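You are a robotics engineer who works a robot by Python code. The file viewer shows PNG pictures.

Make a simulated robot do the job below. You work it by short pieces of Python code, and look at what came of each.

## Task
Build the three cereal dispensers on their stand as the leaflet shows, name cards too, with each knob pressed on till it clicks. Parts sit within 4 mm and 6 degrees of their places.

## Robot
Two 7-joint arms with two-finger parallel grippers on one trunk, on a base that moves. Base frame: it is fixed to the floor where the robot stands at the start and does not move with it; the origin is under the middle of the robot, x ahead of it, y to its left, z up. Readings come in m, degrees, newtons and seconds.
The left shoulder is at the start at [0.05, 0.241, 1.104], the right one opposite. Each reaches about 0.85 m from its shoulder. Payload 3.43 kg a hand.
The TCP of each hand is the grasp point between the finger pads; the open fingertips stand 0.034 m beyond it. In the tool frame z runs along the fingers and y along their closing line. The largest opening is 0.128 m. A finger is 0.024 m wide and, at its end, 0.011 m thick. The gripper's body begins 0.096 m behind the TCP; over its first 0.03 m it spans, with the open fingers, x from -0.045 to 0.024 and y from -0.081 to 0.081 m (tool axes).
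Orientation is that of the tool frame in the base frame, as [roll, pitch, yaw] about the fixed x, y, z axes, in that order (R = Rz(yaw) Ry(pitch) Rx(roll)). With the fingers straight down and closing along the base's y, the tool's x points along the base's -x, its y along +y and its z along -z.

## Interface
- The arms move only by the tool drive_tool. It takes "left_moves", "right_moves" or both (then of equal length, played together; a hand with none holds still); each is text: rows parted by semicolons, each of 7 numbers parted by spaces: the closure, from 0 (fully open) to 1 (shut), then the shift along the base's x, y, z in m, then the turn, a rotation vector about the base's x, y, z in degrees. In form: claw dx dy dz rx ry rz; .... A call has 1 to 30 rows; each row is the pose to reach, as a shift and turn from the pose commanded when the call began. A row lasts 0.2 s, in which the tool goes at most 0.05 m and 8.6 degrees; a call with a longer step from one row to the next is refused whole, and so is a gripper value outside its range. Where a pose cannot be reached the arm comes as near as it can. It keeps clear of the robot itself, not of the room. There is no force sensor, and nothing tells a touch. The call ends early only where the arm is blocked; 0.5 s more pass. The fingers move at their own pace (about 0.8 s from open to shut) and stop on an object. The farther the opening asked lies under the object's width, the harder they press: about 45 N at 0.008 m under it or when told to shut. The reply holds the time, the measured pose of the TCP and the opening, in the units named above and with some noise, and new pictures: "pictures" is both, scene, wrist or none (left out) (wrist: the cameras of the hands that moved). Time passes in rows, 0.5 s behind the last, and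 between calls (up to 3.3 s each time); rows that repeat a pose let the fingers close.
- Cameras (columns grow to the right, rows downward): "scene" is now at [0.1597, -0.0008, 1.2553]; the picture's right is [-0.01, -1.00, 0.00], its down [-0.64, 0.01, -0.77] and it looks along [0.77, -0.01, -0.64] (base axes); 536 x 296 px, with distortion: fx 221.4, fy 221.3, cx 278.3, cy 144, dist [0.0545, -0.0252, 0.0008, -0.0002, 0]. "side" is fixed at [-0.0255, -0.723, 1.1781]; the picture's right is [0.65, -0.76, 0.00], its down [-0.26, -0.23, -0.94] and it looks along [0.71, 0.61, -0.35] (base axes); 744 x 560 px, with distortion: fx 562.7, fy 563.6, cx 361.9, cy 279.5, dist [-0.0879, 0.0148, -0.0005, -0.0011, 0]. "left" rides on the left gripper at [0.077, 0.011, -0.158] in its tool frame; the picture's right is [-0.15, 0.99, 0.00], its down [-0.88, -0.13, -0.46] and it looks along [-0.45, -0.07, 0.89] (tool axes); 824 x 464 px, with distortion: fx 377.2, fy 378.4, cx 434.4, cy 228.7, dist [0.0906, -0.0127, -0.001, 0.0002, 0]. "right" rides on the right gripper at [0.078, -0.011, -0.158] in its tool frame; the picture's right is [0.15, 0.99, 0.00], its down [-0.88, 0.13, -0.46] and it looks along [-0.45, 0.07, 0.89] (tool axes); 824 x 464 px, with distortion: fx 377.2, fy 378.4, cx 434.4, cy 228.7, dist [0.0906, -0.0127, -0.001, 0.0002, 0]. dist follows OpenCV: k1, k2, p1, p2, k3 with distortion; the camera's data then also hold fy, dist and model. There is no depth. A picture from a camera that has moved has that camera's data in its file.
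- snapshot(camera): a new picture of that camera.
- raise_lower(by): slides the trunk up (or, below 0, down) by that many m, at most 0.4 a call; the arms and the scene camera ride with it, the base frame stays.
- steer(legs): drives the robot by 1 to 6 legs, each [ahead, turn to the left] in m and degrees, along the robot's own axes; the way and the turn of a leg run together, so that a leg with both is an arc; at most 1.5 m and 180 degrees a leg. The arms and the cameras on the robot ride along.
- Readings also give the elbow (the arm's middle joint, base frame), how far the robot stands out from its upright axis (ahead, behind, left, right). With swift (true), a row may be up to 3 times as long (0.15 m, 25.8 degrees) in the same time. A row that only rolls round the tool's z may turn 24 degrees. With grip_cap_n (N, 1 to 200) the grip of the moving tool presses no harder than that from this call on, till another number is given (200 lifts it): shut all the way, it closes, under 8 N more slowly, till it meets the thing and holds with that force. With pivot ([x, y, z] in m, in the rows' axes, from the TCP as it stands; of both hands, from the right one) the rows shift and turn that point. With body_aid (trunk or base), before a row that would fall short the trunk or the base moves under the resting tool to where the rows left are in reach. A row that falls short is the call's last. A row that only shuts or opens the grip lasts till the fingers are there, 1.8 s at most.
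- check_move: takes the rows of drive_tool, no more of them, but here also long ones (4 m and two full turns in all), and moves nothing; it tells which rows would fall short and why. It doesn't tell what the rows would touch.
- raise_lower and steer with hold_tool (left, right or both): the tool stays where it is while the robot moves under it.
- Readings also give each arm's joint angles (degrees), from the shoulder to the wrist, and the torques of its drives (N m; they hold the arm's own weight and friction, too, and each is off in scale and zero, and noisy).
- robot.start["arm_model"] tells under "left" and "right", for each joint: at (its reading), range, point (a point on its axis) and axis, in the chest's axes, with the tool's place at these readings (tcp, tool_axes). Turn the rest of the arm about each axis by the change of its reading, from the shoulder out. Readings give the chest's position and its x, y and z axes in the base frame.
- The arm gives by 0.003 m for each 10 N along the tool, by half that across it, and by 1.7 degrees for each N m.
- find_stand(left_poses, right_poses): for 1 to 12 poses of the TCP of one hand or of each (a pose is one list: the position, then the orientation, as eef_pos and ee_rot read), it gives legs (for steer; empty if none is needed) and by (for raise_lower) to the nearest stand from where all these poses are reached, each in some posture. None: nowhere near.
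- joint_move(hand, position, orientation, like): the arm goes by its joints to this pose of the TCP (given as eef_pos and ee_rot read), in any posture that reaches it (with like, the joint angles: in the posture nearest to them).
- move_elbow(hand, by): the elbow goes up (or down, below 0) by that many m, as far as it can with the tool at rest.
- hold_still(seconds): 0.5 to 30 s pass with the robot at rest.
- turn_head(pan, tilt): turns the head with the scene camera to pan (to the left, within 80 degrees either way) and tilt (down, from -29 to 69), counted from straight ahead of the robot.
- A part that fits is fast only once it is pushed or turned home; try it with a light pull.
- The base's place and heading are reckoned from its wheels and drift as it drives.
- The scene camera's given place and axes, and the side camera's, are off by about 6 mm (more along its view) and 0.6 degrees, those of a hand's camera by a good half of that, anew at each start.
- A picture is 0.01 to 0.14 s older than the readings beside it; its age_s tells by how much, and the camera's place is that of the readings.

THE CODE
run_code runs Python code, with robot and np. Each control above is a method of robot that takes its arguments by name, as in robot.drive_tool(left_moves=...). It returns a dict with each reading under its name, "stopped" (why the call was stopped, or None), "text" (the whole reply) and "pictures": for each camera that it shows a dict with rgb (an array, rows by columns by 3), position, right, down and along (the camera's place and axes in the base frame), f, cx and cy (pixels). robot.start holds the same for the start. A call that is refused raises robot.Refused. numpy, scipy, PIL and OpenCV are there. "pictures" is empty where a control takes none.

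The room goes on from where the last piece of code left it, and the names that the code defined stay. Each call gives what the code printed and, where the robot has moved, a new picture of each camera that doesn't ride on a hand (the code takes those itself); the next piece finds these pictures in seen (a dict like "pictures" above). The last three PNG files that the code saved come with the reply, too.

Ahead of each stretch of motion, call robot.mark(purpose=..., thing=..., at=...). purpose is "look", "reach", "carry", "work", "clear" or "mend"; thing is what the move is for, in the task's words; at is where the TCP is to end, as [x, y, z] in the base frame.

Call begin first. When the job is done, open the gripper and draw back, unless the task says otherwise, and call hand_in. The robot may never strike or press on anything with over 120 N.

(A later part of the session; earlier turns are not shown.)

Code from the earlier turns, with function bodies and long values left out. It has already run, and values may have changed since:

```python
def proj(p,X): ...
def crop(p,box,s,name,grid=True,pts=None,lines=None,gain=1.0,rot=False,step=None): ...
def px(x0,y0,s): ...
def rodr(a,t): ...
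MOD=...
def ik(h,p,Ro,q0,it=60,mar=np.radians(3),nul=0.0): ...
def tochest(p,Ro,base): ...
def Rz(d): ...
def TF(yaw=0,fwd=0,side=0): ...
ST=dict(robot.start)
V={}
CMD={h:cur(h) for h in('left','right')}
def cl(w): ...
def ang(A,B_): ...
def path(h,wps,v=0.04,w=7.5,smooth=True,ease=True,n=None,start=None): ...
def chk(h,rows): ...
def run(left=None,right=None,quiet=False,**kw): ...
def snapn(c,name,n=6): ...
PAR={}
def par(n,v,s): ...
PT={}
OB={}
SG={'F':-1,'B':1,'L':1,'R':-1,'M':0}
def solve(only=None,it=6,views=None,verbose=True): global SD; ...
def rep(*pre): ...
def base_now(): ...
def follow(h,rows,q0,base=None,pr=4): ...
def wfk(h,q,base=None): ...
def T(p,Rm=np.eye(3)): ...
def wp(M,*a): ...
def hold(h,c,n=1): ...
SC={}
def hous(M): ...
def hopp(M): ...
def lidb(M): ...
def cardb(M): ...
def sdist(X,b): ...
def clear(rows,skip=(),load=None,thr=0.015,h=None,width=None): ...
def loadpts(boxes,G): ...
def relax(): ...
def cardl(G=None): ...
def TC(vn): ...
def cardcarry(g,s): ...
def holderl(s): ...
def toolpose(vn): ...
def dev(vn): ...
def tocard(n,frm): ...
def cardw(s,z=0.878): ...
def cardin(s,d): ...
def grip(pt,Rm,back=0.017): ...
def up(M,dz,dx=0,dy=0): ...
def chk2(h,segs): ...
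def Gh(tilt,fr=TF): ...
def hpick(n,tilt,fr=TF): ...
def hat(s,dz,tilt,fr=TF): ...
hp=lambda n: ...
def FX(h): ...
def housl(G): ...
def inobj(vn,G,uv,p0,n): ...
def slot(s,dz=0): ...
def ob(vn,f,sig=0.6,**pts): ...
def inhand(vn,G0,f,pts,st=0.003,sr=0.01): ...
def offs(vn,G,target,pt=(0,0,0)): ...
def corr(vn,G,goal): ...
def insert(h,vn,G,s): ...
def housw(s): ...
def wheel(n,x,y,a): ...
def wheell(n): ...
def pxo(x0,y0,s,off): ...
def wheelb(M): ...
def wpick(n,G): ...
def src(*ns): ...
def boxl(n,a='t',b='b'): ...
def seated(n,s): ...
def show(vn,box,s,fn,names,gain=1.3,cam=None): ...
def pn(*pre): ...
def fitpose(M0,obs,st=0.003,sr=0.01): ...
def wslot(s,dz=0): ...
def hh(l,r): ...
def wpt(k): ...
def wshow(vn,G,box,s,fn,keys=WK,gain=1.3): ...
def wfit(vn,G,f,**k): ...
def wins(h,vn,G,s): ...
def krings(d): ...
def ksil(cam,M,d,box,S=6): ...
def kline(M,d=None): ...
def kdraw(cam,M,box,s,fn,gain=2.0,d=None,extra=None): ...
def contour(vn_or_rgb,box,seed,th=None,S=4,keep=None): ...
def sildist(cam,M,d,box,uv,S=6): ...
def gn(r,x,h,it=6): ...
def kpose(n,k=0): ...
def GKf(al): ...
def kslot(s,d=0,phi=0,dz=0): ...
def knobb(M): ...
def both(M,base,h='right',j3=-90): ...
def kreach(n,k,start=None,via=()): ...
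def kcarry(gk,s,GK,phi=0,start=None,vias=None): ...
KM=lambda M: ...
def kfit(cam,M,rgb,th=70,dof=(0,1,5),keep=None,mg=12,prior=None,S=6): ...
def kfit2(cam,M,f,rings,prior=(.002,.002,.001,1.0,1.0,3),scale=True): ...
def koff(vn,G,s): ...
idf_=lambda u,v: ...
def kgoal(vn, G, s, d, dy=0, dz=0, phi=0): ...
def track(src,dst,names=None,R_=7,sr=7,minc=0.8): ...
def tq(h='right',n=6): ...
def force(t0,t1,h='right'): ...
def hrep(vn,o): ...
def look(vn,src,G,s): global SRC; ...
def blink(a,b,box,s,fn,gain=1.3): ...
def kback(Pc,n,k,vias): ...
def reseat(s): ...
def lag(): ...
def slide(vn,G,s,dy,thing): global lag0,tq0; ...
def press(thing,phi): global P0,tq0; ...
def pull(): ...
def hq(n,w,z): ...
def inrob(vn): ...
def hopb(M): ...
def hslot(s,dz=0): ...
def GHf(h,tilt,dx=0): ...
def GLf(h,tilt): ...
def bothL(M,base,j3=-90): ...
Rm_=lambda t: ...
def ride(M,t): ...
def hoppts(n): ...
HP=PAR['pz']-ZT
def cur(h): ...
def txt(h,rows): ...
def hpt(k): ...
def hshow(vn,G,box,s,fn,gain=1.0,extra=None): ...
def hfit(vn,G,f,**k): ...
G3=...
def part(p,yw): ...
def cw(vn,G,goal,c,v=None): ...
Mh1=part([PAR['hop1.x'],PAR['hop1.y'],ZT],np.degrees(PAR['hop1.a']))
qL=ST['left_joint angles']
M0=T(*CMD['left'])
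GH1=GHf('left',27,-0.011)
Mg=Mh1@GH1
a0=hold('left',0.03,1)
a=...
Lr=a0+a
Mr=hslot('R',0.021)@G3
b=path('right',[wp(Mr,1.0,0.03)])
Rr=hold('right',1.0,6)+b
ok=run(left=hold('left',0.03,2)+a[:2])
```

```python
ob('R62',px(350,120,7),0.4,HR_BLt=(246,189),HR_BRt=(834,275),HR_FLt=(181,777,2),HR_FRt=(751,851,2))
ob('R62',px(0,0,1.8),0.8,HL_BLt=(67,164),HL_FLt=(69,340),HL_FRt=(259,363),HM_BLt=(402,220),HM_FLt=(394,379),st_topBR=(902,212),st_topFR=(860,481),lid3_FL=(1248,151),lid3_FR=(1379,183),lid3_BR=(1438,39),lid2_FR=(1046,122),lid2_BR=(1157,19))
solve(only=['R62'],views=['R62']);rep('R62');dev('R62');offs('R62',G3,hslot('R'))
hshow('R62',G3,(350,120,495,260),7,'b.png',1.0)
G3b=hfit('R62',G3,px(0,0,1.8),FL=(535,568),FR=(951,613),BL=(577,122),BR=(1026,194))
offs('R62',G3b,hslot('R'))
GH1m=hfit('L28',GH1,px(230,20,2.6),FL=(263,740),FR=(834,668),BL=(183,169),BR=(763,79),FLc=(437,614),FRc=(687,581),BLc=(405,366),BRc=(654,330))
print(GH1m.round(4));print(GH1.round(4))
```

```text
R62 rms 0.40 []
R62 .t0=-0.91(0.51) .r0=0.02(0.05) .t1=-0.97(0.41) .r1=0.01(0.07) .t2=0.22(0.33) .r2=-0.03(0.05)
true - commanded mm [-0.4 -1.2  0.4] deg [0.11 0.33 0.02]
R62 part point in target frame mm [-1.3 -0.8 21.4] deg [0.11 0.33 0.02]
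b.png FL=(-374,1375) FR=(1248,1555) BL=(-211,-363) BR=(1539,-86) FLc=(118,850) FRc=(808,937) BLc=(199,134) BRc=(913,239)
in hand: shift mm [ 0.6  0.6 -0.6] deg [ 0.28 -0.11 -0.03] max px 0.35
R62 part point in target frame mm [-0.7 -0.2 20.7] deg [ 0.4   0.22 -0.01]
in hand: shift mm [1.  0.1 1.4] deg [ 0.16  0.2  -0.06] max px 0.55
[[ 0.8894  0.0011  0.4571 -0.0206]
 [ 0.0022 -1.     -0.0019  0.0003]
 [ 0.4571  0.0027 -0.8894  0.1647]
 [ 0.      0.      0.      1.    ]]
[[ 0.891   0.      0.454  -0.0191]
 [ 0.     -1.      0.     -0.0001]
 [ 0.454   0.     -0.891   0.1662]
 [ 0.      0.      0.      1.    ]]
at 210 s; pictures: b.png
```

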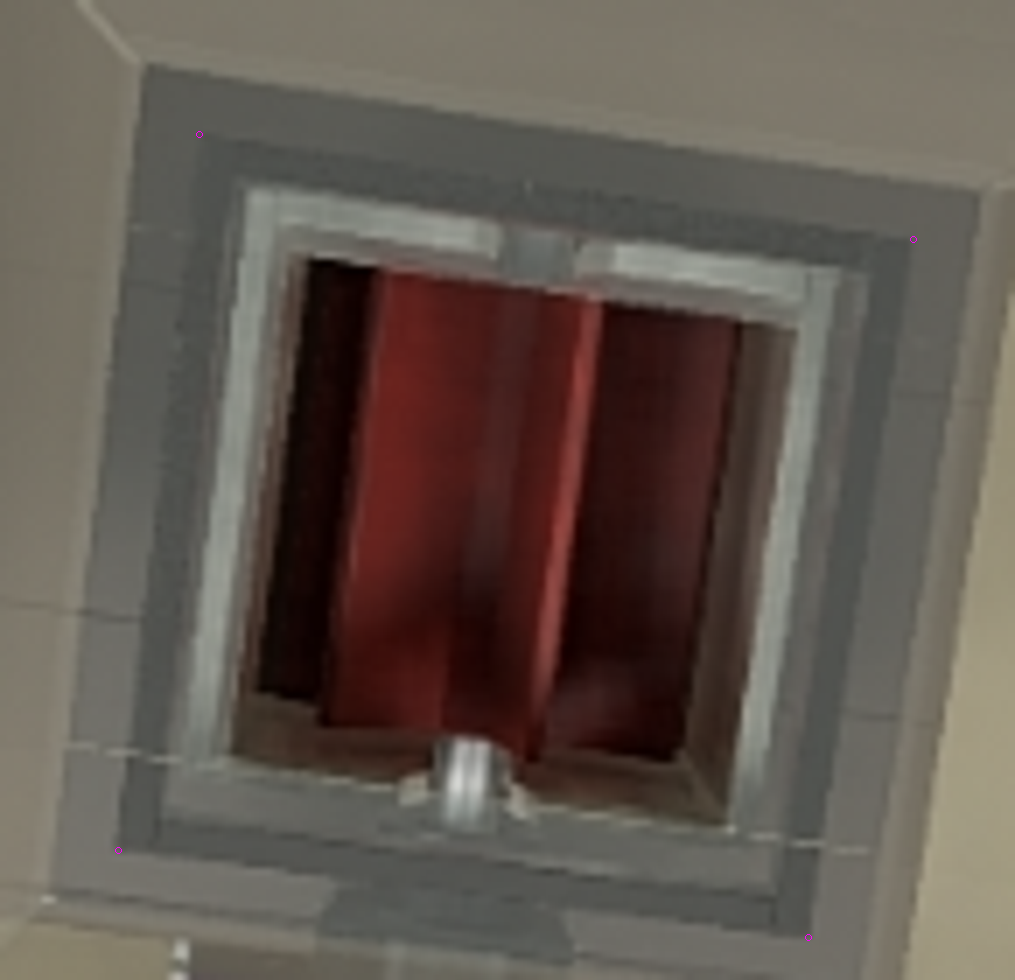

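```python
Rr=[(1.0,*cw('R62',G3,hslot('R',dz),1.0)[:2]) for dz in (0.018,0.0145,0.011,0.007,0.003,0.0,-0.0007,-0.0007)]
M0=T(*CMD['left'])
Lr=hold('left',1.0,6)+path('left',[wp(up(M0,0.03,-0.002,-0.004),1.0,0.02)],start=(1.0,*CMD['left']))
print(chk('left',Lr),chk('right',Rr),len(Lr))
tq0=list(ST['right_joint torques'])
robot.mark(purpose='carry',thing='hopper onto the right housing (the left hand takes the last hopper)',at=[float(x) for x in Rr[-1][1]])
run(left=Lr,right=Rr,grip_cap_n=30)
print(force(tq0,ST['right_joint torques'],'right'))
snapn('left','L29',6);ob('L29',idf_);snapn('right','R63',6);ob('R63',idf_);snapn('side','D17',5)
hshow('L29',GH1m,(260,20,600,340),3,'a.png',1.0)
show('R63',(0,0,824,464),1.8,'b.png',[n for n in pn('HM_','HL_','HR_','st_top','lid2','lid3') if n[-1]!='b' and 'seam' not in n and '_m' not in n],1.0)
crop(V['D17'],(250,150,400,240),7,'c.png',grid=False,gain=1.2)
```

```text
every row is in reach every row is in reach 8
left at [1.0568 0.4894 0.9165] err mm [-2.   0.5  0.8] deg [ 0.1 -0.   0.1] w 0.1058 q [91.2, 41.5, -85.1, 42.7, -87.0, 68.2, -14.4] t 212.3
right at [0.7952 0.0291 1.1101] err mm [-0.2 -0.6  2.3] deg [0.  0.1 0. ] w 0.106 q [125.0, 19.4, -86.7, 97.3, -75.0, 96.6, 79.5] t 212.3
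[-0.9  1.6 -6.2]
a.png FL=(213,853) FR=(873,772) BL=(122,195) BR=(788,90) FLc=(415,707) FRc=(701,671) BLc=(377,421) BRc=(664,380)
b.png st_topFL=(90,404) st_topBL=(89,73) st_topFR=(866,493) st_topBR=(909,213) lid3_FL=(1262,150) lid3_FR=(1396,184) lid3_BR=(1456,37) lid3k=(1385,84) HL_FLt=(20,346) HL_FRt=(226,371) HL_BLt=(18,160) HL_BRt=(231,194) HR_FLt=(674,427) HR_FRt=(829,447) HR_BLt=(692,267) HR_BRt=(852,290) HM_FLt=(372,389) HM_FRt=(546,411) HM_BLt=(382,219) HM_BRt=(561,247) lid2_FL=(966,6) lid2_FR=(1054,121) lid2_BR=(1168,15)
at 212 s; pictures: scene, side, a.png, b.png, c.png
```

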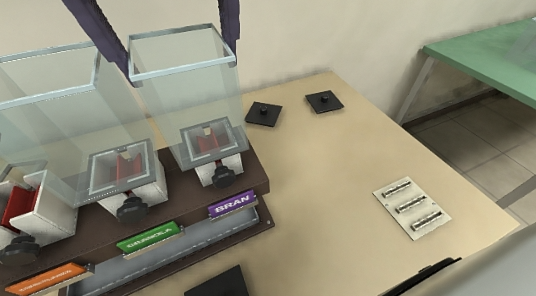

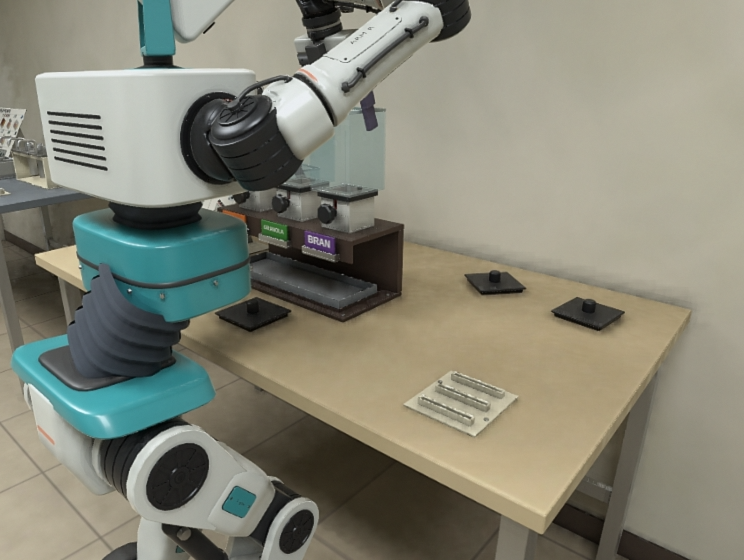

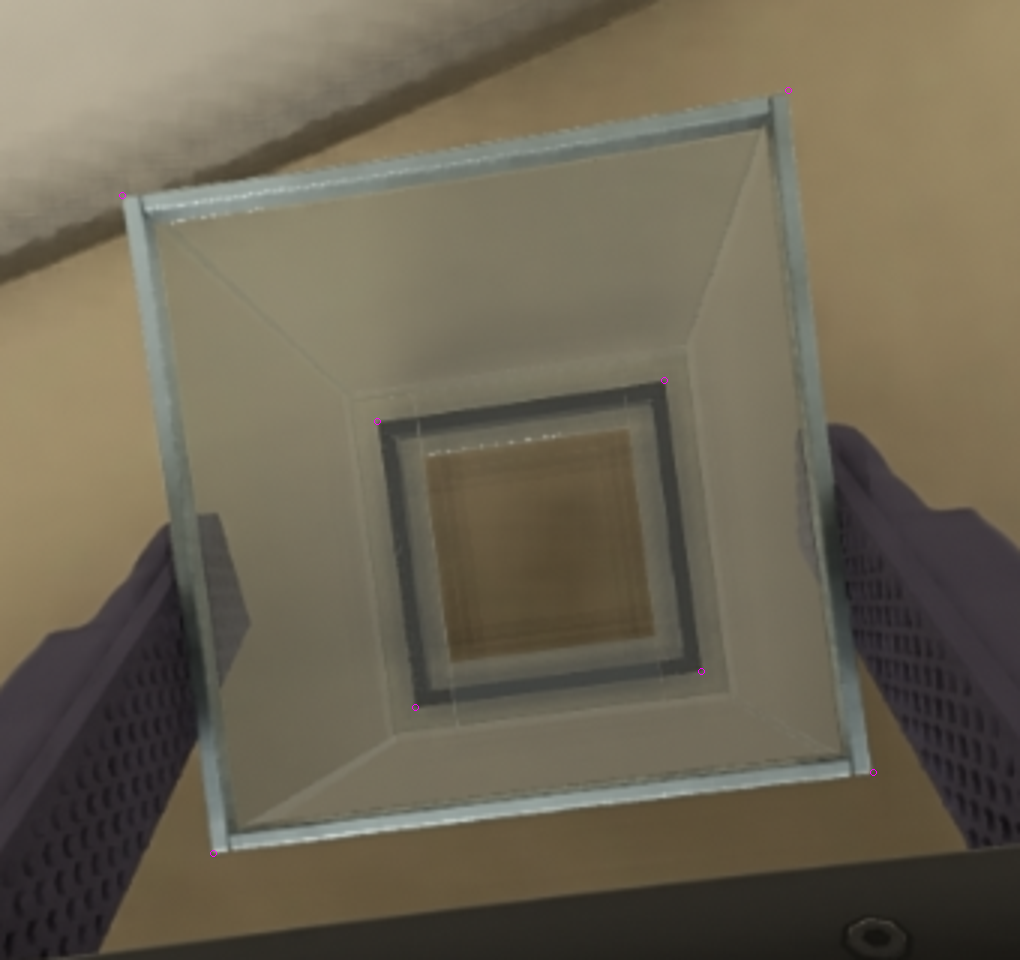

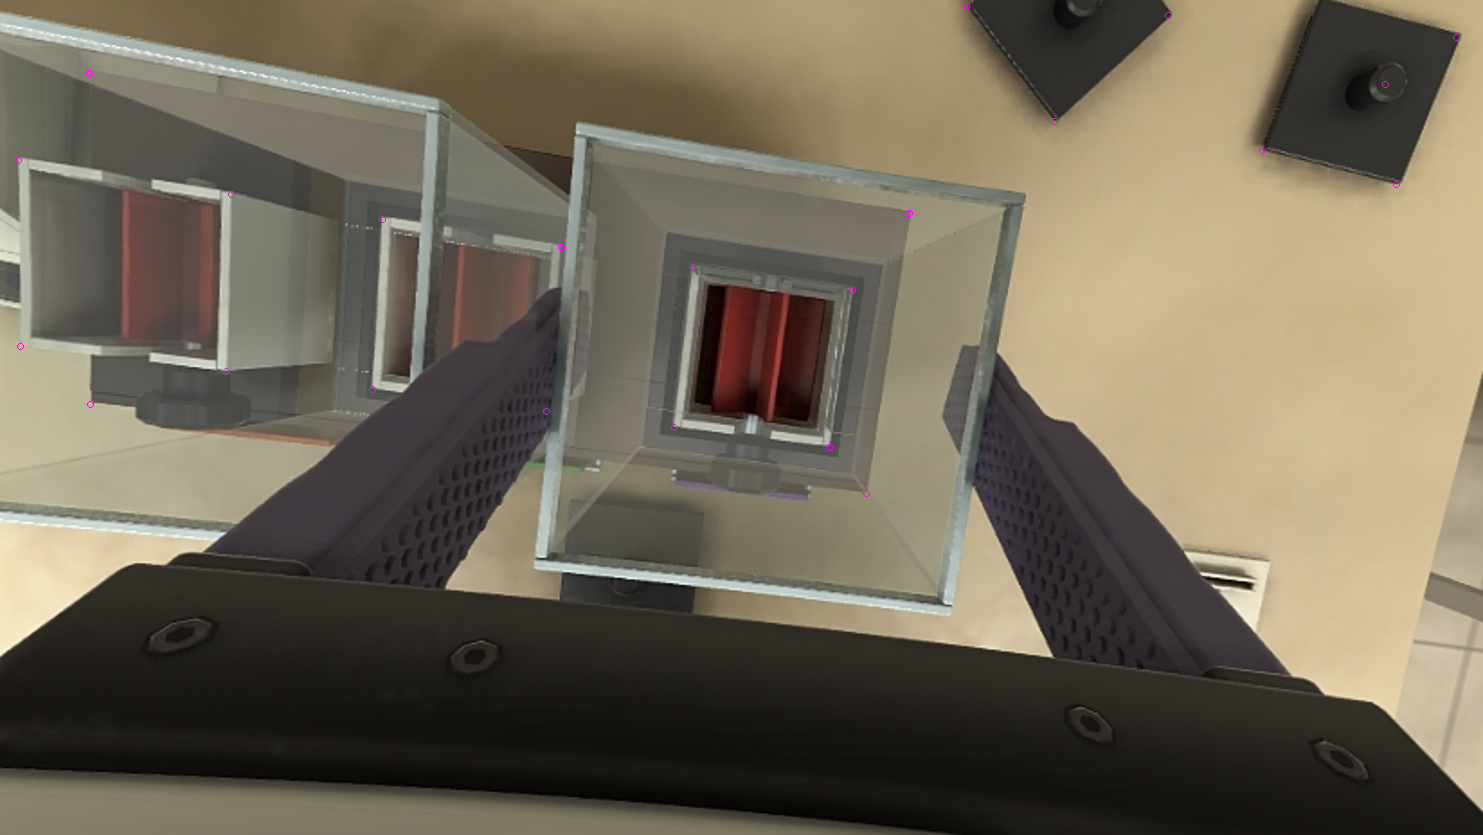

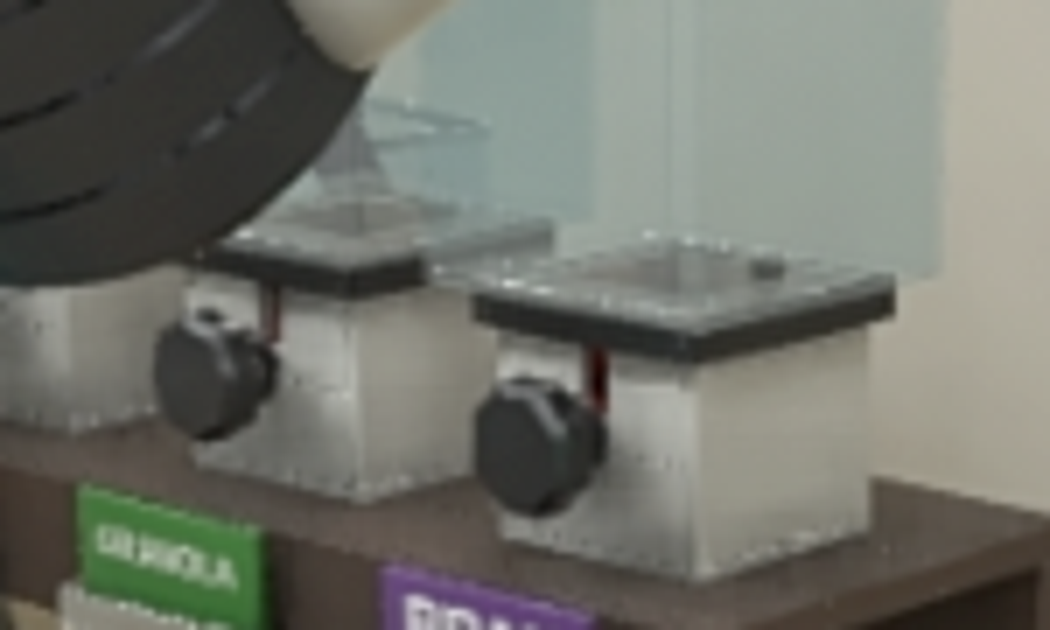

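```python
G1=hfit('L29',GH1m,px(260,20,3),FL=(213,853),FR=(872,772),BL=(123,198),BR=(787,94),FLc=(415,707),FRc=(701,671),BLc=(378,422),BRc=(664,381))
print(G1.round(4))
print([ (k,round(PAR[k],4)) for k in PAR if k.startswith('l') and not k.startswith('left')])
print(np.degrees(MOD['left']['lim']).round(),np.degrees(MOD['right']['lim']).round())
# seated hoppers as model points
for s in 'LMR':
    M=hslot(s);par(f'P{s}.x',M[0,3],0.0008);par(f'P{s}.y',M[1,3],0.0008);par(f'P{s}.a',np.arctan2(M[1,0],M[0,0]),0.008);par(f'P{s}.z',M[2,3]+HP,0.0005)
    for k in('FL','FR','BL','BR'):
        PT[f'P{s}_{k}']=(lambda g,s=s,k=k:np.array([g[f'P{s}.x'],g[f'P{s}.y'],g[f'P{s}.z']])+rodr((0,0,1),g[f'P{s}.a'])@np.array([SG[k[0]]*g['pw'],SG[k[1]]*g['pw'],0]))
print(hslot('M').round(4),SG)
print(PT['PM_FL'](PAR),PT['HM_FLt'](PAR),PT['lid2_FL'](PAR),PT['lid2k'](PAR))
SC['hop3']=hopb(hslot('R'));SC.pop('hop1')
def armclear(h,rows,q0,thr=0.06,skip=()):
    base=base_now();q=np.radians(q0);res={}
    for i,(c,p,Ro) in enumerate(rows):
        q,e=ik(h,*tochest(p,Ro,base),q,nul=0.03,it=40);P=wfk(h,np.degrees(q))[2]
        X=np.vstack([np.linspace(P[1],P[3],12),np.linspace(P[3],P[5],12)])
        for n,bs in SC.items():
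            if n in skip: continue
            d=min(sdist(X,b) for b in bs)-0.06
            if d<thr and d<res.get(n,(9,))[0]:res[n]=(d,i)
    print('arm:',', '.join('%s %.0f@%d'%(k,v[0]*1e3,v[1]) for k,v in res.items()) or 'clear','end q',np.degrees(q).round())
    return np.degrees(q)
def GL(h,yaw,tilt,mg=0.003):
    t=np.radians(abs(tilt));return grip([0,0,0.008*np.cos(t)+0.012*np.sin(t)+mg],TF(yaw,tilt),0.026)@FX(h)
def lidM(n): return part([PAR[n+'.x'],PAR[n+'.y'],PAR['lz']],np.degrees(PAR[n+'.a']))
print(lidM('lid2').round(4),(lidM('lid2')@GL('right',35,27)).round(4))
```

```text
in hand: shift mm [ 0.1  0.  -0.7] deg [-0.05 -0.06 -0.02] max px 0.3
[[ 0.8899  0.0014  0.4562 -0.0205]
 [ 0.0021 -1.     -0.0011  0.0001]
 [ 0.4562  0.0019 -0.8899  0.1655]
 [ 0.      0.      0.      1.    ]]
[('lw', np.float64(0.0534)), ('lz', np.float64(0.7314)), ('lk', np.float64(0.7536)), ('lid1.x', np.float64(0.613)), ('lid1.y', np.float64(0.1044)), ('lid1.a', np.float64(0.0198)), ('lid3.x', np.float64(1.0469)), ('lid3.y', np.float64(-0.3993)), ('lid3.a', np.float64(-0.1193)), ('leaf_TL.0', np.float64(0.9255)), ('leaf_TL.1', np.float64(0.8506)), ('leaf_TL.2', np.float64(0.9854)), ('leaf_BR.0', np.float64(0.7432)), ('leaf_BR.1', np.float64(0.4404)), ('leaf_BR.2', np.float64(0.726)), ('lid2k.0', np.float64(1.0761)), ('lid2k.1', np.float64(-0.1701)), ('lid2k.2', np.float64(0.7506)), ('lid1b.x', np.float64(0.6053)), ('lid1b.y', np.float64(0.1046)), ('lid1b.a', np.float64(0.0162)), ('lox', np.float64(-0.0001)), ('loy', np.float64(-0.0001)), ('lid2.x', np.float64(1.0768)), ('lid2.y', np.float64(-0.1707)), ('lid2.a', np.float64(-0.6961))]
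[[ -66.  170.]
 [ -23.  147.]
 [-147.  147.]
 [   2.  144.]
 [-164.  164.]
 [-115.  115.]
 [-172.  172.]] [[ -66.  170.]
 [ -23.  147.]
 [-147.  147.]
 [   2.  144.]
 [-164.  164.]
 [-115.  115.]
 [-172.  172.]]
[[ 1.     -0.0025  0.      0.8007]
 [ 0.0025  1.      0.      0.1626]
 [ 0.      0.      1.      0.9423]
 [ 0.      0.      0.      1.    ]] {'F': -1, 'B': 1, 'L': 1, 'R': -1, 'M': 0}
[0.7476 0.2155 1.1104] (np.float64(0.7629961788921803), np.float64(0.2002995751229047), np.float64(0.9543367573048706)) (np.float64(1.0700607394819037), np.float64(-0.09550038389294055), np.float64(0.7314129869619419)) (np.float64(1.0760752073145214), np.float64(-0.17014842307946995), np.float64(0.7505682952130316))
[[ 0.7673  0.6413  0.      1.0768]
 [-0.6413  0.7673  0.     -0.1707]
 [ 0.      0.      1.      0.7314]
 [ 0.      0.      0.      1.    ]] [[ 0.8878 -0.0852  0.4523  1.0651]
 [-0.0759 -0.9964 -0.0387 -0.1689]
 [ 0.454   0.     -0.891   0.7702]
 [ 0.      0.      0.      1.    ]]
at 212 s; pictures: none, as the robot has not moved
```

```python
qL=ST['left_joint angles'];qR=ST['right_joint angles']
Mn=T(*CMD['left'])@np.linalg.inv(G1);print(Mn[:3,3].round(3))
Lw=[wp(part([1.062,0.43,0.81],-11)@G1,1.0,0.035),wp(part([1.02,0.345,0.915],-5)@G1,1.0,0.035),wp(part([0.945,0.308,0.985],-1)@G1,1.0,0.035),wp(up(hslot('L'),0.043,0.05,0.003)@G1,1.0,0.035),wp(hslot('L',0.022)@G1,1.0,0.02)]
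Lr=path('left',Lw)
print(chk('left',Lr),len(Lr));clear(Lr,load=loadpts(hopb(np.eye(4)),G1),width=0.106,thr=0.04);armclear('left',Lr,qL)
for r_ in Lr: print((T(r_[1],r_[2])@np.linalg.inv(G1))[:3,3].round(3),end=' ')
print()
M0=T(*CMD['right']);co=cl(0.114)
GL2=GL('right',35,27);Mg=lidM('lid2')@GL2
Ra=hold('right',co,2)+path('right',[wp(up(M0,0.057),co)],start=(co,*CMD['right']))
Rb=path('right',[wp(T([0.87,-0.075,1.165],TF(0,23)@FX('right')[:3,:3]),cl(0.09)),wp(up(Mg,0.25,-0.075,0.012),cl(0.06)),wp(up(Mg,0.08,-0.012),cl(0.05)),wp(up(Mg,0.012),cl(0.05),0.03)],start=Ra[-1])
print(chk('right',Ra+Rb),len(Ra),len(Rb));clear(Ra[1:]+Rb,thr=0.03);armclear('right',Ra+Rb,qR)
for r_ in Rb: print(r_[1].round(3),end=' ')
print(ang(CMD['right'][1],Rb[0][2]),ang(CMD['right'][1],Mg[:3,:3]))
```

```text
[1.078 0.484 0.75 ]
every row is in reach 17
clear: load-hop2 28.5@16.0, fing-hop2 17.4@16.0, load-H1 9.8@16.0, load-W1 20.1@16.0, load-knob3 24.3@16.0
arm: clear end q [133.  54. -91. 116. -76.  97.  62.]
[1.075 0.472 0.763] [1.069 0.45  0.787] [1.062 0.429 0.811] [1.054 0.408 0.835] [1.046 0.387 0.86 ] [1.036 0.367 0.884] [1.024 0.35  0.908] [1.009 0.335 0.932] [0.988 0.322 0.959] [0.963 0.312 0.98 ] [0.935 0.307 0.985] [0.9   0.303 0.985] [0.865 0.301 0.985] [0.84  0.299 0.985] [0.821 0.298 0.979] [0.805 0.297 0.969] [0.8   0.297 0.964] 
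every row is in reach 4 17
clear: fing-hop2 6.0@0.0, fing-hop3 2.2@0.0, fing-lid2 6.6@19.0, fing-table 26.5@19.0
arm: clear end q [  83.   28.  -97.   58. -109.   57.   44.]
[0.808 0.01  1.165] [ 0.83  -0.025  1.165] [ 0.852 -0.055  1.165] [ 0.874 -0.078  1.165] [ 0.897 -0.099  1.154] [ 0.921 -0.118  1.13 ] [ 0.945 -0.134  1.098] [ 0.967 -0.147  1.062] [ 0.986 -0.156  1.028] [ 1.003 -0.16   0.995] [ 1.018 -0.164  0.959] [ 1.032 -0.166  0.921] [ 1.044 -0.168  0.885] [ 1.053 -0.169  0.851] [ 1.059 -0.169  0.821] [ 1.064 -0.169  0.794] [ 1.065 -0.169  0.782] 0.45306544900134144 8.267895746837333
at 212 s; pictures: scene, side
```

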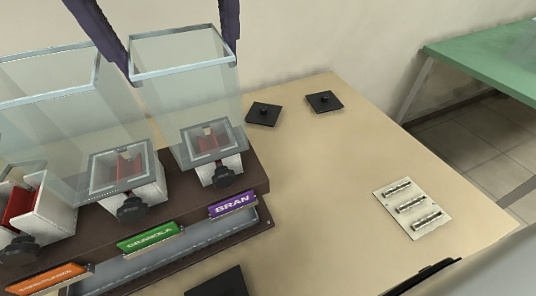

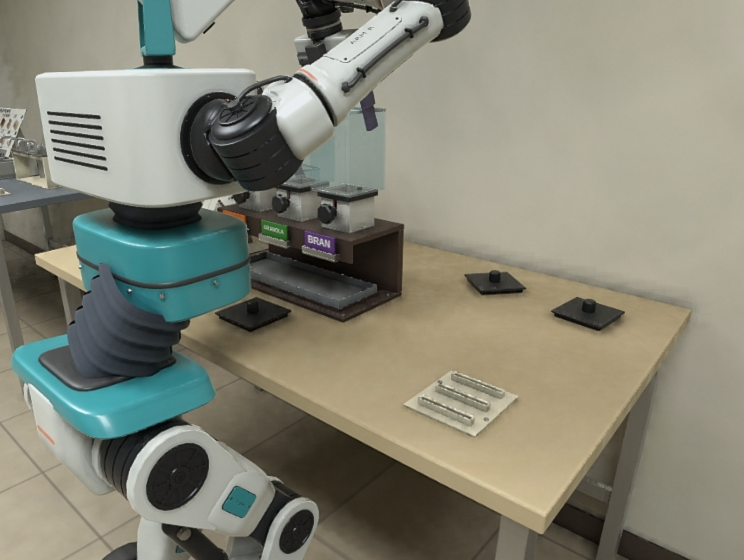

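```python
co=cl(0.115)
Ra=hold('right',co,4)+path('right',[wp(up(M0,0.057),co)],start=(co,*CMD['right']))
Rb=path('right',[wp(T([0.87,-0.075,1.165],TF(0,23)@FX('right')[:3,:3]),cl(0.09)),wp(up(Mg,0.25,-0.075,0.012),cl(0.06)),wp(up(Mg,0.08,-0.012),cl(0.05)),wp(up(Mg,0.012),cl(0.05),0.03)],start=Ra[-1])
hh(Lr,Ra+Rb)
robot.mark(purpose='carry',thing='last hopper to the left housing (the right hand lets go and reaches for a lid)',at=[float(x) for x in Lr[-1][1]])
run(left=Lr,right=Ra+Rb)
snapn('left','L30',6);ob('L30',idf_);snapn('right','R64',6);ob('R64',idf_)
show('L30',(360,130,500,270),7,'a.png',['HL_FLt','HL_FRt','HL_BLt','HL_BRt'],1.0)
show('L30',(0,0,824,464),1.8,'b.png',[n for n in pn('HM_','HR_','st_top','PM_','PR_') if n[-1]!='b' and 'seam' not in n and '_m' not in n],1.0)
show('R64',(230,0,650,340),2.6,'c.png',pn('lid2'),1.4)
```

```text
hand-hand min mm 231 at row 6
left at [0.7794 0.2976 1.1298] err mm [-0.4  0.7  0. ] deg [ 0.  -0.3  0.1] w 0.1058 q [125.1, 54.6, -80.5, 116.3, -78.7, 101.9, 63.3] t 217.4
right at [ 1.0635 -0.1696  0.7819] err mm [-1.7 -0.7 -0.3] deg [ 0.2  0.2 -0.1] w 0.05 q [84.4, 26.4, -101.3, 57.3, -105.7, 55.0, 44.6] t 217.4
a.png HL_FLt=(318,809) HL_FRt=(868,738) HL_BLt=(246,261) HL_BRt=(798,183)
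b.png st_topFL=(696,501) st_topBL=(662,245) st_topFR=(1408,418) st_topBR=(1374,131) HR_FLt=(1268,374) HR_FRt=(1447,352) HR_BLt=(1250,221) HR_BRt=(1428,193) HM_FLt=(984,409) HM_FRt=(1139,390) HM_BLt=(967,264) HM_BRt=(1121,241) PM_FL=(1067,470) PM_BL=(1024,100) PM_BR=(1446,21)
c.png lid2k=(517,534) lid2_FL=(168,548) lid2_FR=(530,873) lid2_BL=(501,191) lid2_BR=(847,522) lid2kk=(520,530)
at 217 s; pictures: scene, side, a.png, b.png, c.png
```

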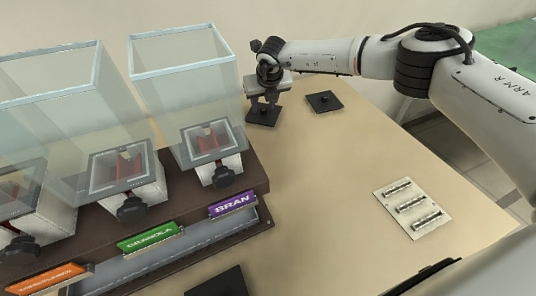

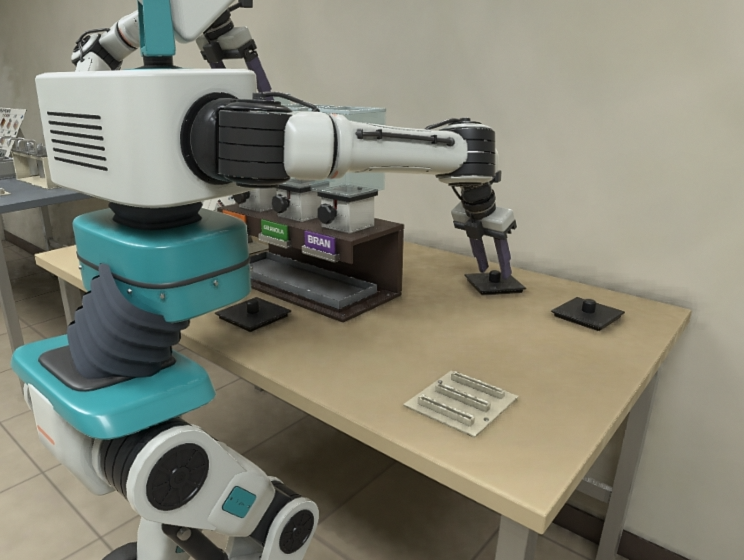

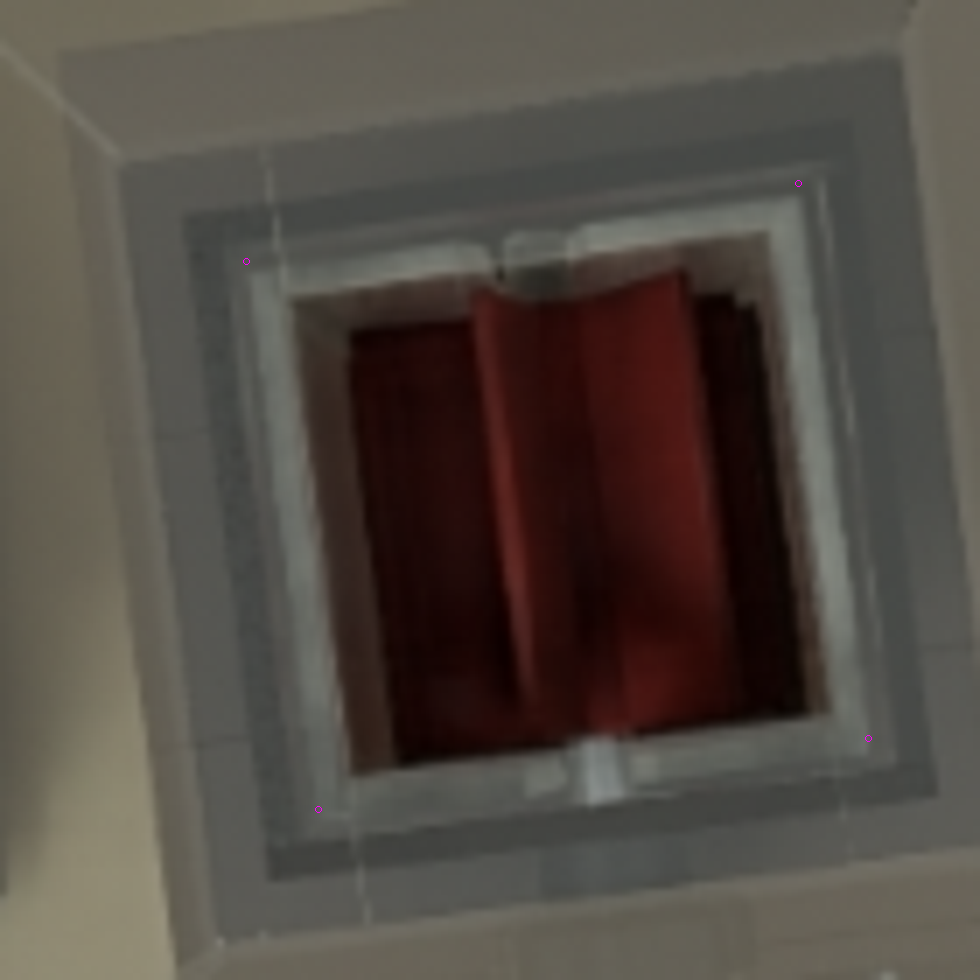

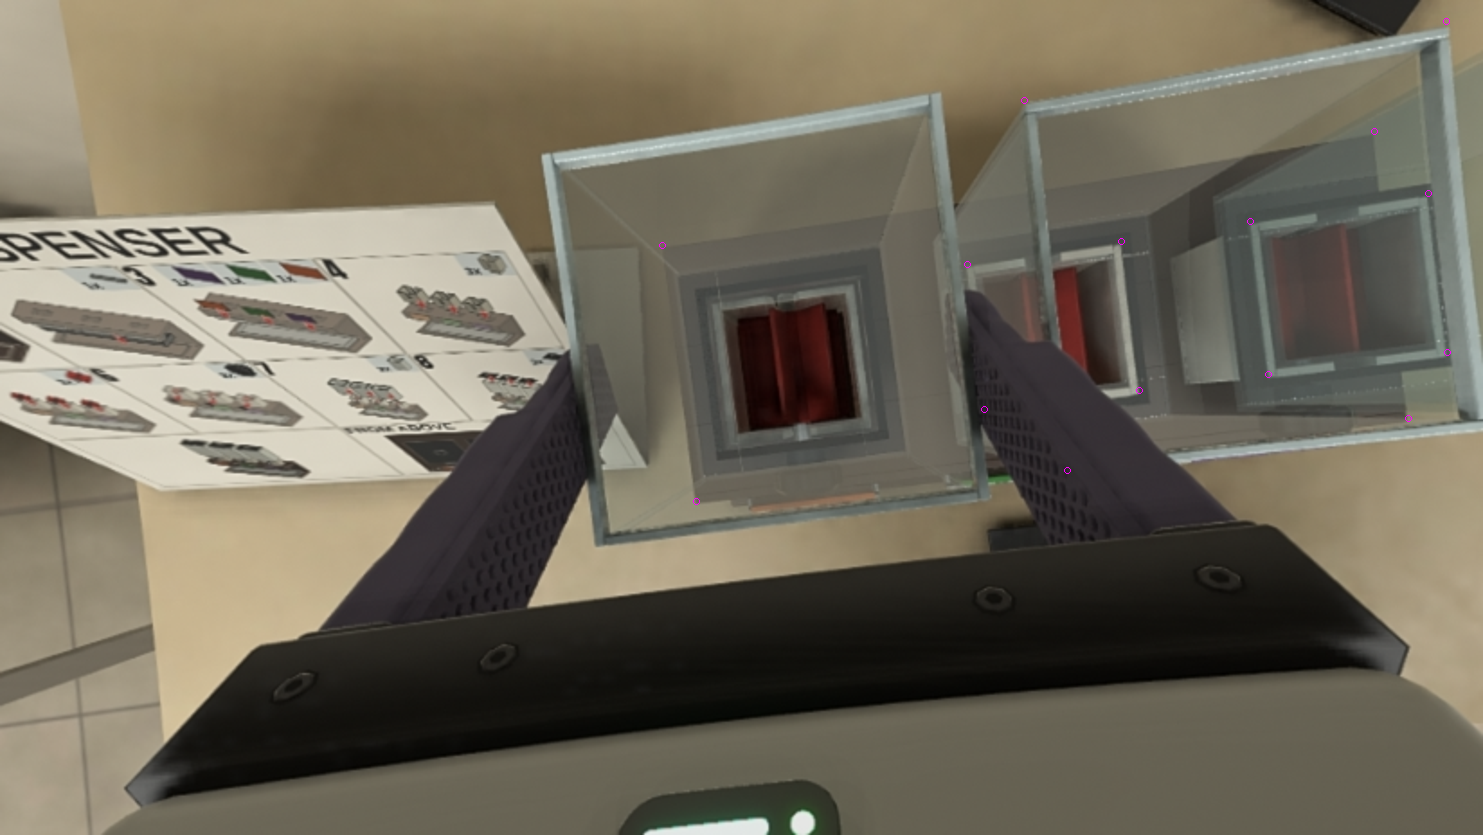

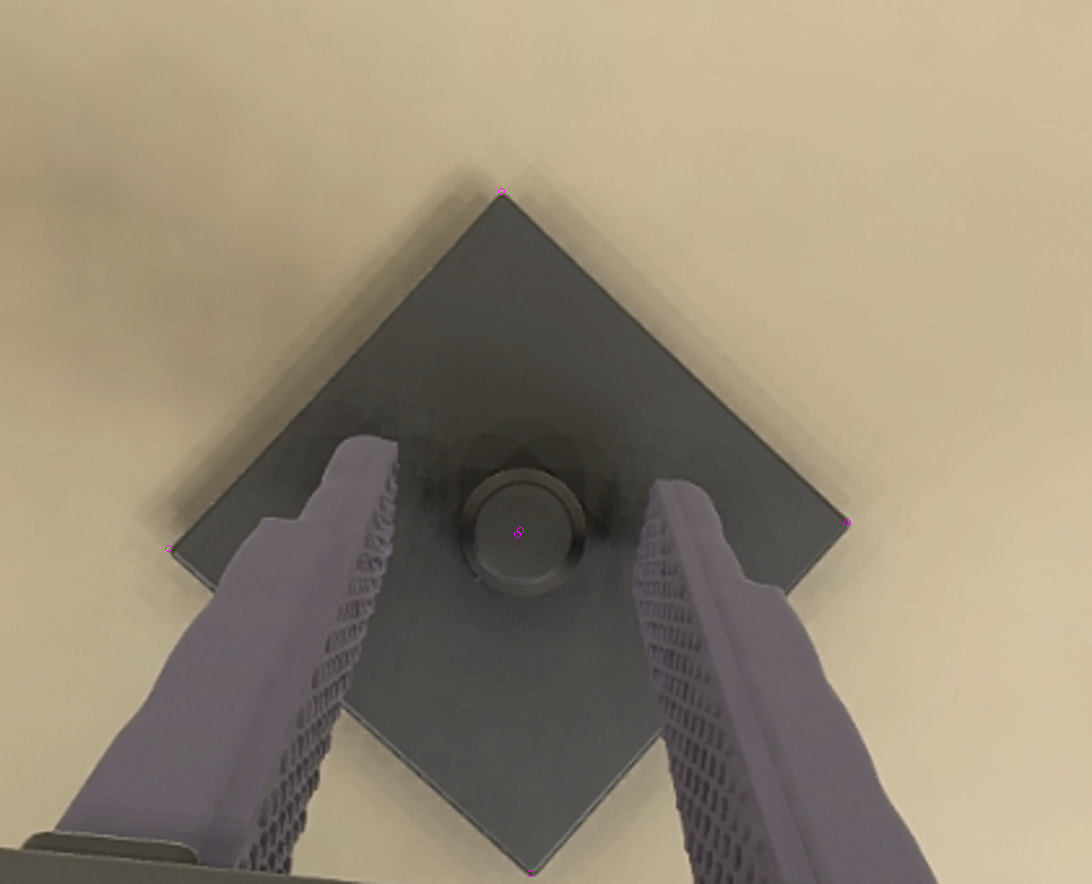

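```python
ob('L30',px(360,130,7),0.4,HL_BLt=(249,271),HL_BRt=(802,195),HL_FRt=(871,750,2),HL_FLt=(321,819,2))
ob('L30',px(0,0,1.8),0.8,HM_BRt=(1121,245),HM_FRt=(1139,393),HM_BLt=(969,267),HR_BLt=(1251,224),HR_FLt=(1269,377),HR_BRt=(1428,197),HR_FRt=(1447,355),st_topBR=(1375,134),st_topFR=(1409,421),PM_BL=(1023,104),PM_BR=(1447,28))
solve(only=['L30','PM'],views=['L30']);rep('L30','PM');dev('L30');offs('L30',G1,hslot('L'))
hshow('L30',G1,(360,130,500,270),7,'a.png',1.0)
LK={'FL':(-1,1),'FR':(-1,-1),'BL':(1,1),'BR':(1,-1)}
def lpt(k): return (LK[k][0]*PAR['lw'],LK[k][1]*PAR['lw'],0)
def lfit(vn,G,f,st=0.003,sr=0.01,**k): return inhand(vn,G,f,[(lpt(n),q) for n,q in k.items()],st,sr)
def lshow(vn,G,box,s,fn,gain=1.4):
    Gi=np.linalg.inv(G);X=[(Gi@[*lpt(k),1])[:3] for k in LK]+[(Gi@[0,0,0.0222,1])[:3]];cam=TC(vn);crop(cam,box,s,fn,pts=X,grid=False,gain=gain)
    print(fn,' '.join('%s=(%d,%d)'%(k,*((q-box[:2]+.5)*s)) for k,q in zip(list(LK)+['k'],proj(cam,X))))
ob('R64',px(230,0,2.6),0.5,lid2_FL=(169,550),lid2_FR=(533,876),lid2_BL=(503,191),lid2_BR=(850,523))
solve(only=['R64','lid2'],views=[v for v in OB if any(k.startswith('lid2_') for k in OB[v])]);rep('R64','lid2');dev('R64');offs('R64',GL2,lidM('lid2'))
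```

```text
L30 rms 0.43 []
L30 .t0=1.05(0.54) .r0=0.02(0.07) .t1=0.02(0.51) .r1=-0.04(0.08) .t2=0.37(0.48) .r2=0.00(0.06)
PM .x=800.82(0.38) .y=162.88(0.46) .a=-0.14(0.25) .z=1110.55(0.43)
true - commanded mm [-1.6 -0.8 -0.1] deg [ 0.07 -0.24  0.11]
L30 part point in target frame mm [-0.9 -0.6 22. ] deg [ 0.07 -0.24  0.11]
a.png FL=(-201,1220) FR=(1332,1032) BL=(-412,-308) BR=(1136,-552) FLc=(268,880) FRc=(936,795) BLc=(180,215) BRc=(849,118)
R36 rms 0.62 []
R37 rms 0.52 []
R38 rms 1.32 [('lid2_FR', [2.0, -0.3])]
R44 rms 1.33 []
R45 rms 1.69 [('lid2_FL', [1.7, -1.2])]
S22 rms 0.38 []
R62 rms 0.41 []
R64 rms 0.34 []
R64 .t0=0.19(0.42) .r0=0.00(0.10) .t1=0.31(0.42) .r1=-0.01(0.10) .t2=-0.91(0.39) .r2=0.06(0.08)
lid2 .x=1076.78(0.13) .y=-170.75(0.10) .a=-39.71(0.08)
true - commanded mm [-0.3  0.9 -1.1] deg [ 0.19  0.25 -0.04]
R64 part point in target frame mm [-1.   0.6 10.8] deg [-0.01  0.31 -0.22]
at 217 s; pictures: a.png
```

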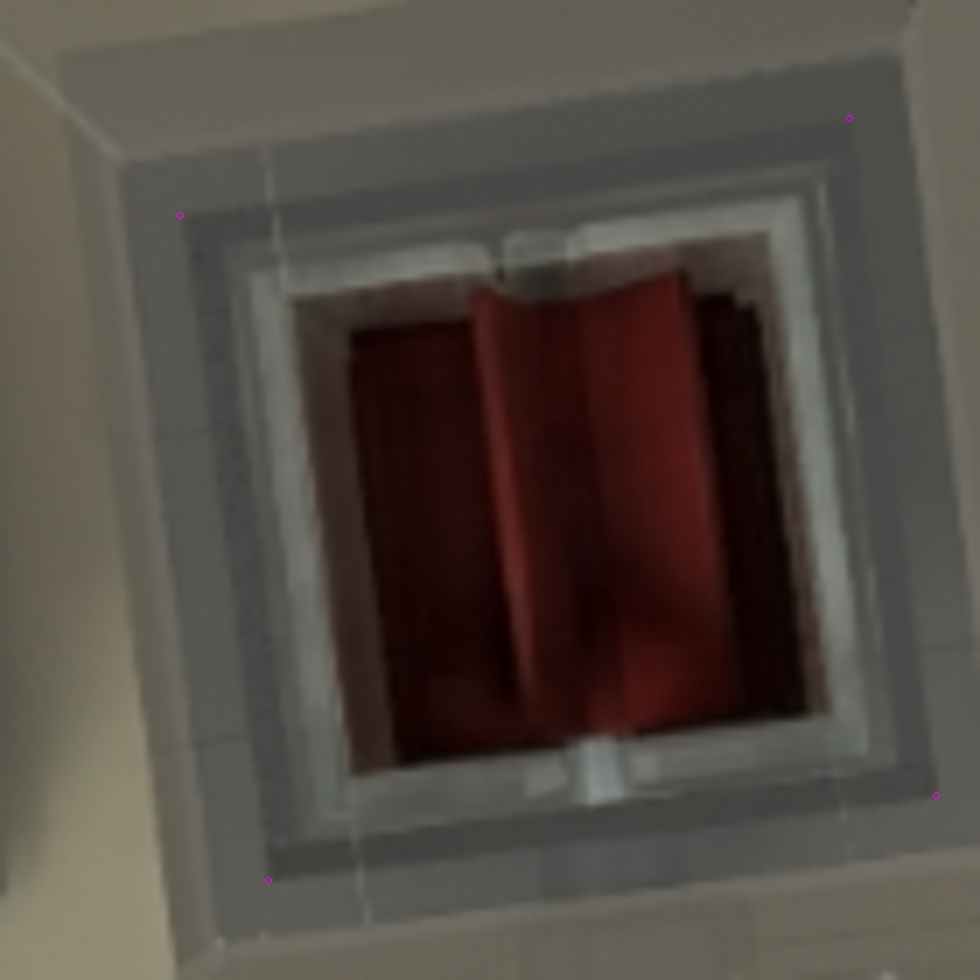

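```python
Lr=[(1.0,*cw('L30',G1,hslot('L',dz),1.0)[:2]) for dz in (0.0185,0.0145,0.011,0.007,0.003,0.0,-0.0005)]
Mc=corr('R64',GL2,lidM('lid2'));c5=cl(0.05)
Rr=[(c5,*wp(up(Mc,0.004))),(cl(0.042),*wp(Mc))]+[(1.0,*wp(Mc))]*5+[(1.0,*wp(up(Mc,0.012))),(1.0,*wp(up(Mc,0.03,-0.003)))]
print(chk('left',Lr),chk('right',Rr))
tq0=list(ST['left_joint torques'])
robot.mark(purpose='carry',thing='last hopper onto the left housing (the right hand takes a lid)',at=[float(x) for x in Lr[-1][1]])
run(left=Lr,right=Rr,grip_cap_n=30)
print(force(tq0,ST['left_joint torques'],'left'))
snapn('left','L31',6);ob('L31',idf_);snapn('right','R65',6);ob('R65',idf_);snapn('scene','S25',5);ob('S25',idf_)
show('L31',(260,0,824,330),2.6,'a.png',[n for n in pn('HL_','HM_','HR_','st_top','PM_','PL_') if n[-1]!='b' and 'seam' not in n and '_m' not in n],1.0)
lshow('R65',GL2,(230,0,650,380),2.6,'b.png')
show('S25',(0,0,300,296),3.4,'c.png',[n for n in pn('H','st_top','P') if n[:2] not in('H1','H2','H3') and 'seam' not in n and '_m' not in n],1.0)
```

```text
every row is in reach every row is in reach
left at [0.78   0.2964 1.1084] err mm [-1.4 -1.3  1. ] deg [ 0.2 -0.4  0.2] w 0.1058 q [123.8, 56.3, -83.1, 119.7, -80.6, 98.8, 64.3] t 219.8
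right at [ 1.0611 -0.1712  0.8005] err mm [-1.3 -1.3 -0.8] deg [0.  0.2 0.1] w 0.0247 q [86.4, 27.9, -102.1, 60.0, -105.4, 55.8, 45.1] t 219.8
[-1.8  1.3 -3.2]
a.png st_topFL=(323,737) st_topBL=(272,347) st_topFR=(1416,612) st_topBR=(1365,170) HL_FLt=(374,648) HL_FRt=(592,621) HL_BLt=(345,431) HL_BRt=(564,400) HR_FLt=(1210,545) HR_BLt=(1182,307) HR_BRt=(1462,263) HM_FLt=(767,599) HM_FRt=(1007,570) HM_BLt=(740,375) HM_BRt=(980,338) PL_FL=(185,792) PL_FR=(758,724) PL_BL=(108,222) PL_BR=(686,132) PM_FL=(918,705) PM_BL=(851,100)
b.png FL=(147,548) FR=(529,893) BL=(499,172) BR=(864,522) k=(520,529)
c.png st_topBL=(38,662) st_topFR=(916,612) st_topBR=(820,428) HL_FLb=(60,869) HL_FRt=(134,720) HL_FRb=(261,795) HL_BLb=(99,720) HL_BRt=(171,575) HL_BRb=(280,661) HR_FLt=(654,549) HR_FLb=(694,635) HR_FRt=(812,498) HR_FRb=(829,586) HR_BLt=(627,446) HR_BLb=(667,536) HR_BRt=(769,406) HR_BRb=(790,496) HM_FLt=(310,662) HM_FLb=(407,741) HM_FRt=(514,595) HM_FRb=(576,679) HM_BLt=(325,531) HM_BLb=(409,619) HM_BRt=(503,481) HM_BRb=(560,571) PL_FL=(682,509) PM_FR=(336,296) PM_BR=(355,144) PR_FL=(454,273) PR_FR=(807,202) PR_BL=(444,131) PR_BR=(727,89)
at 220 s; pictures: scene, side, a.png, b.png, c.png
```

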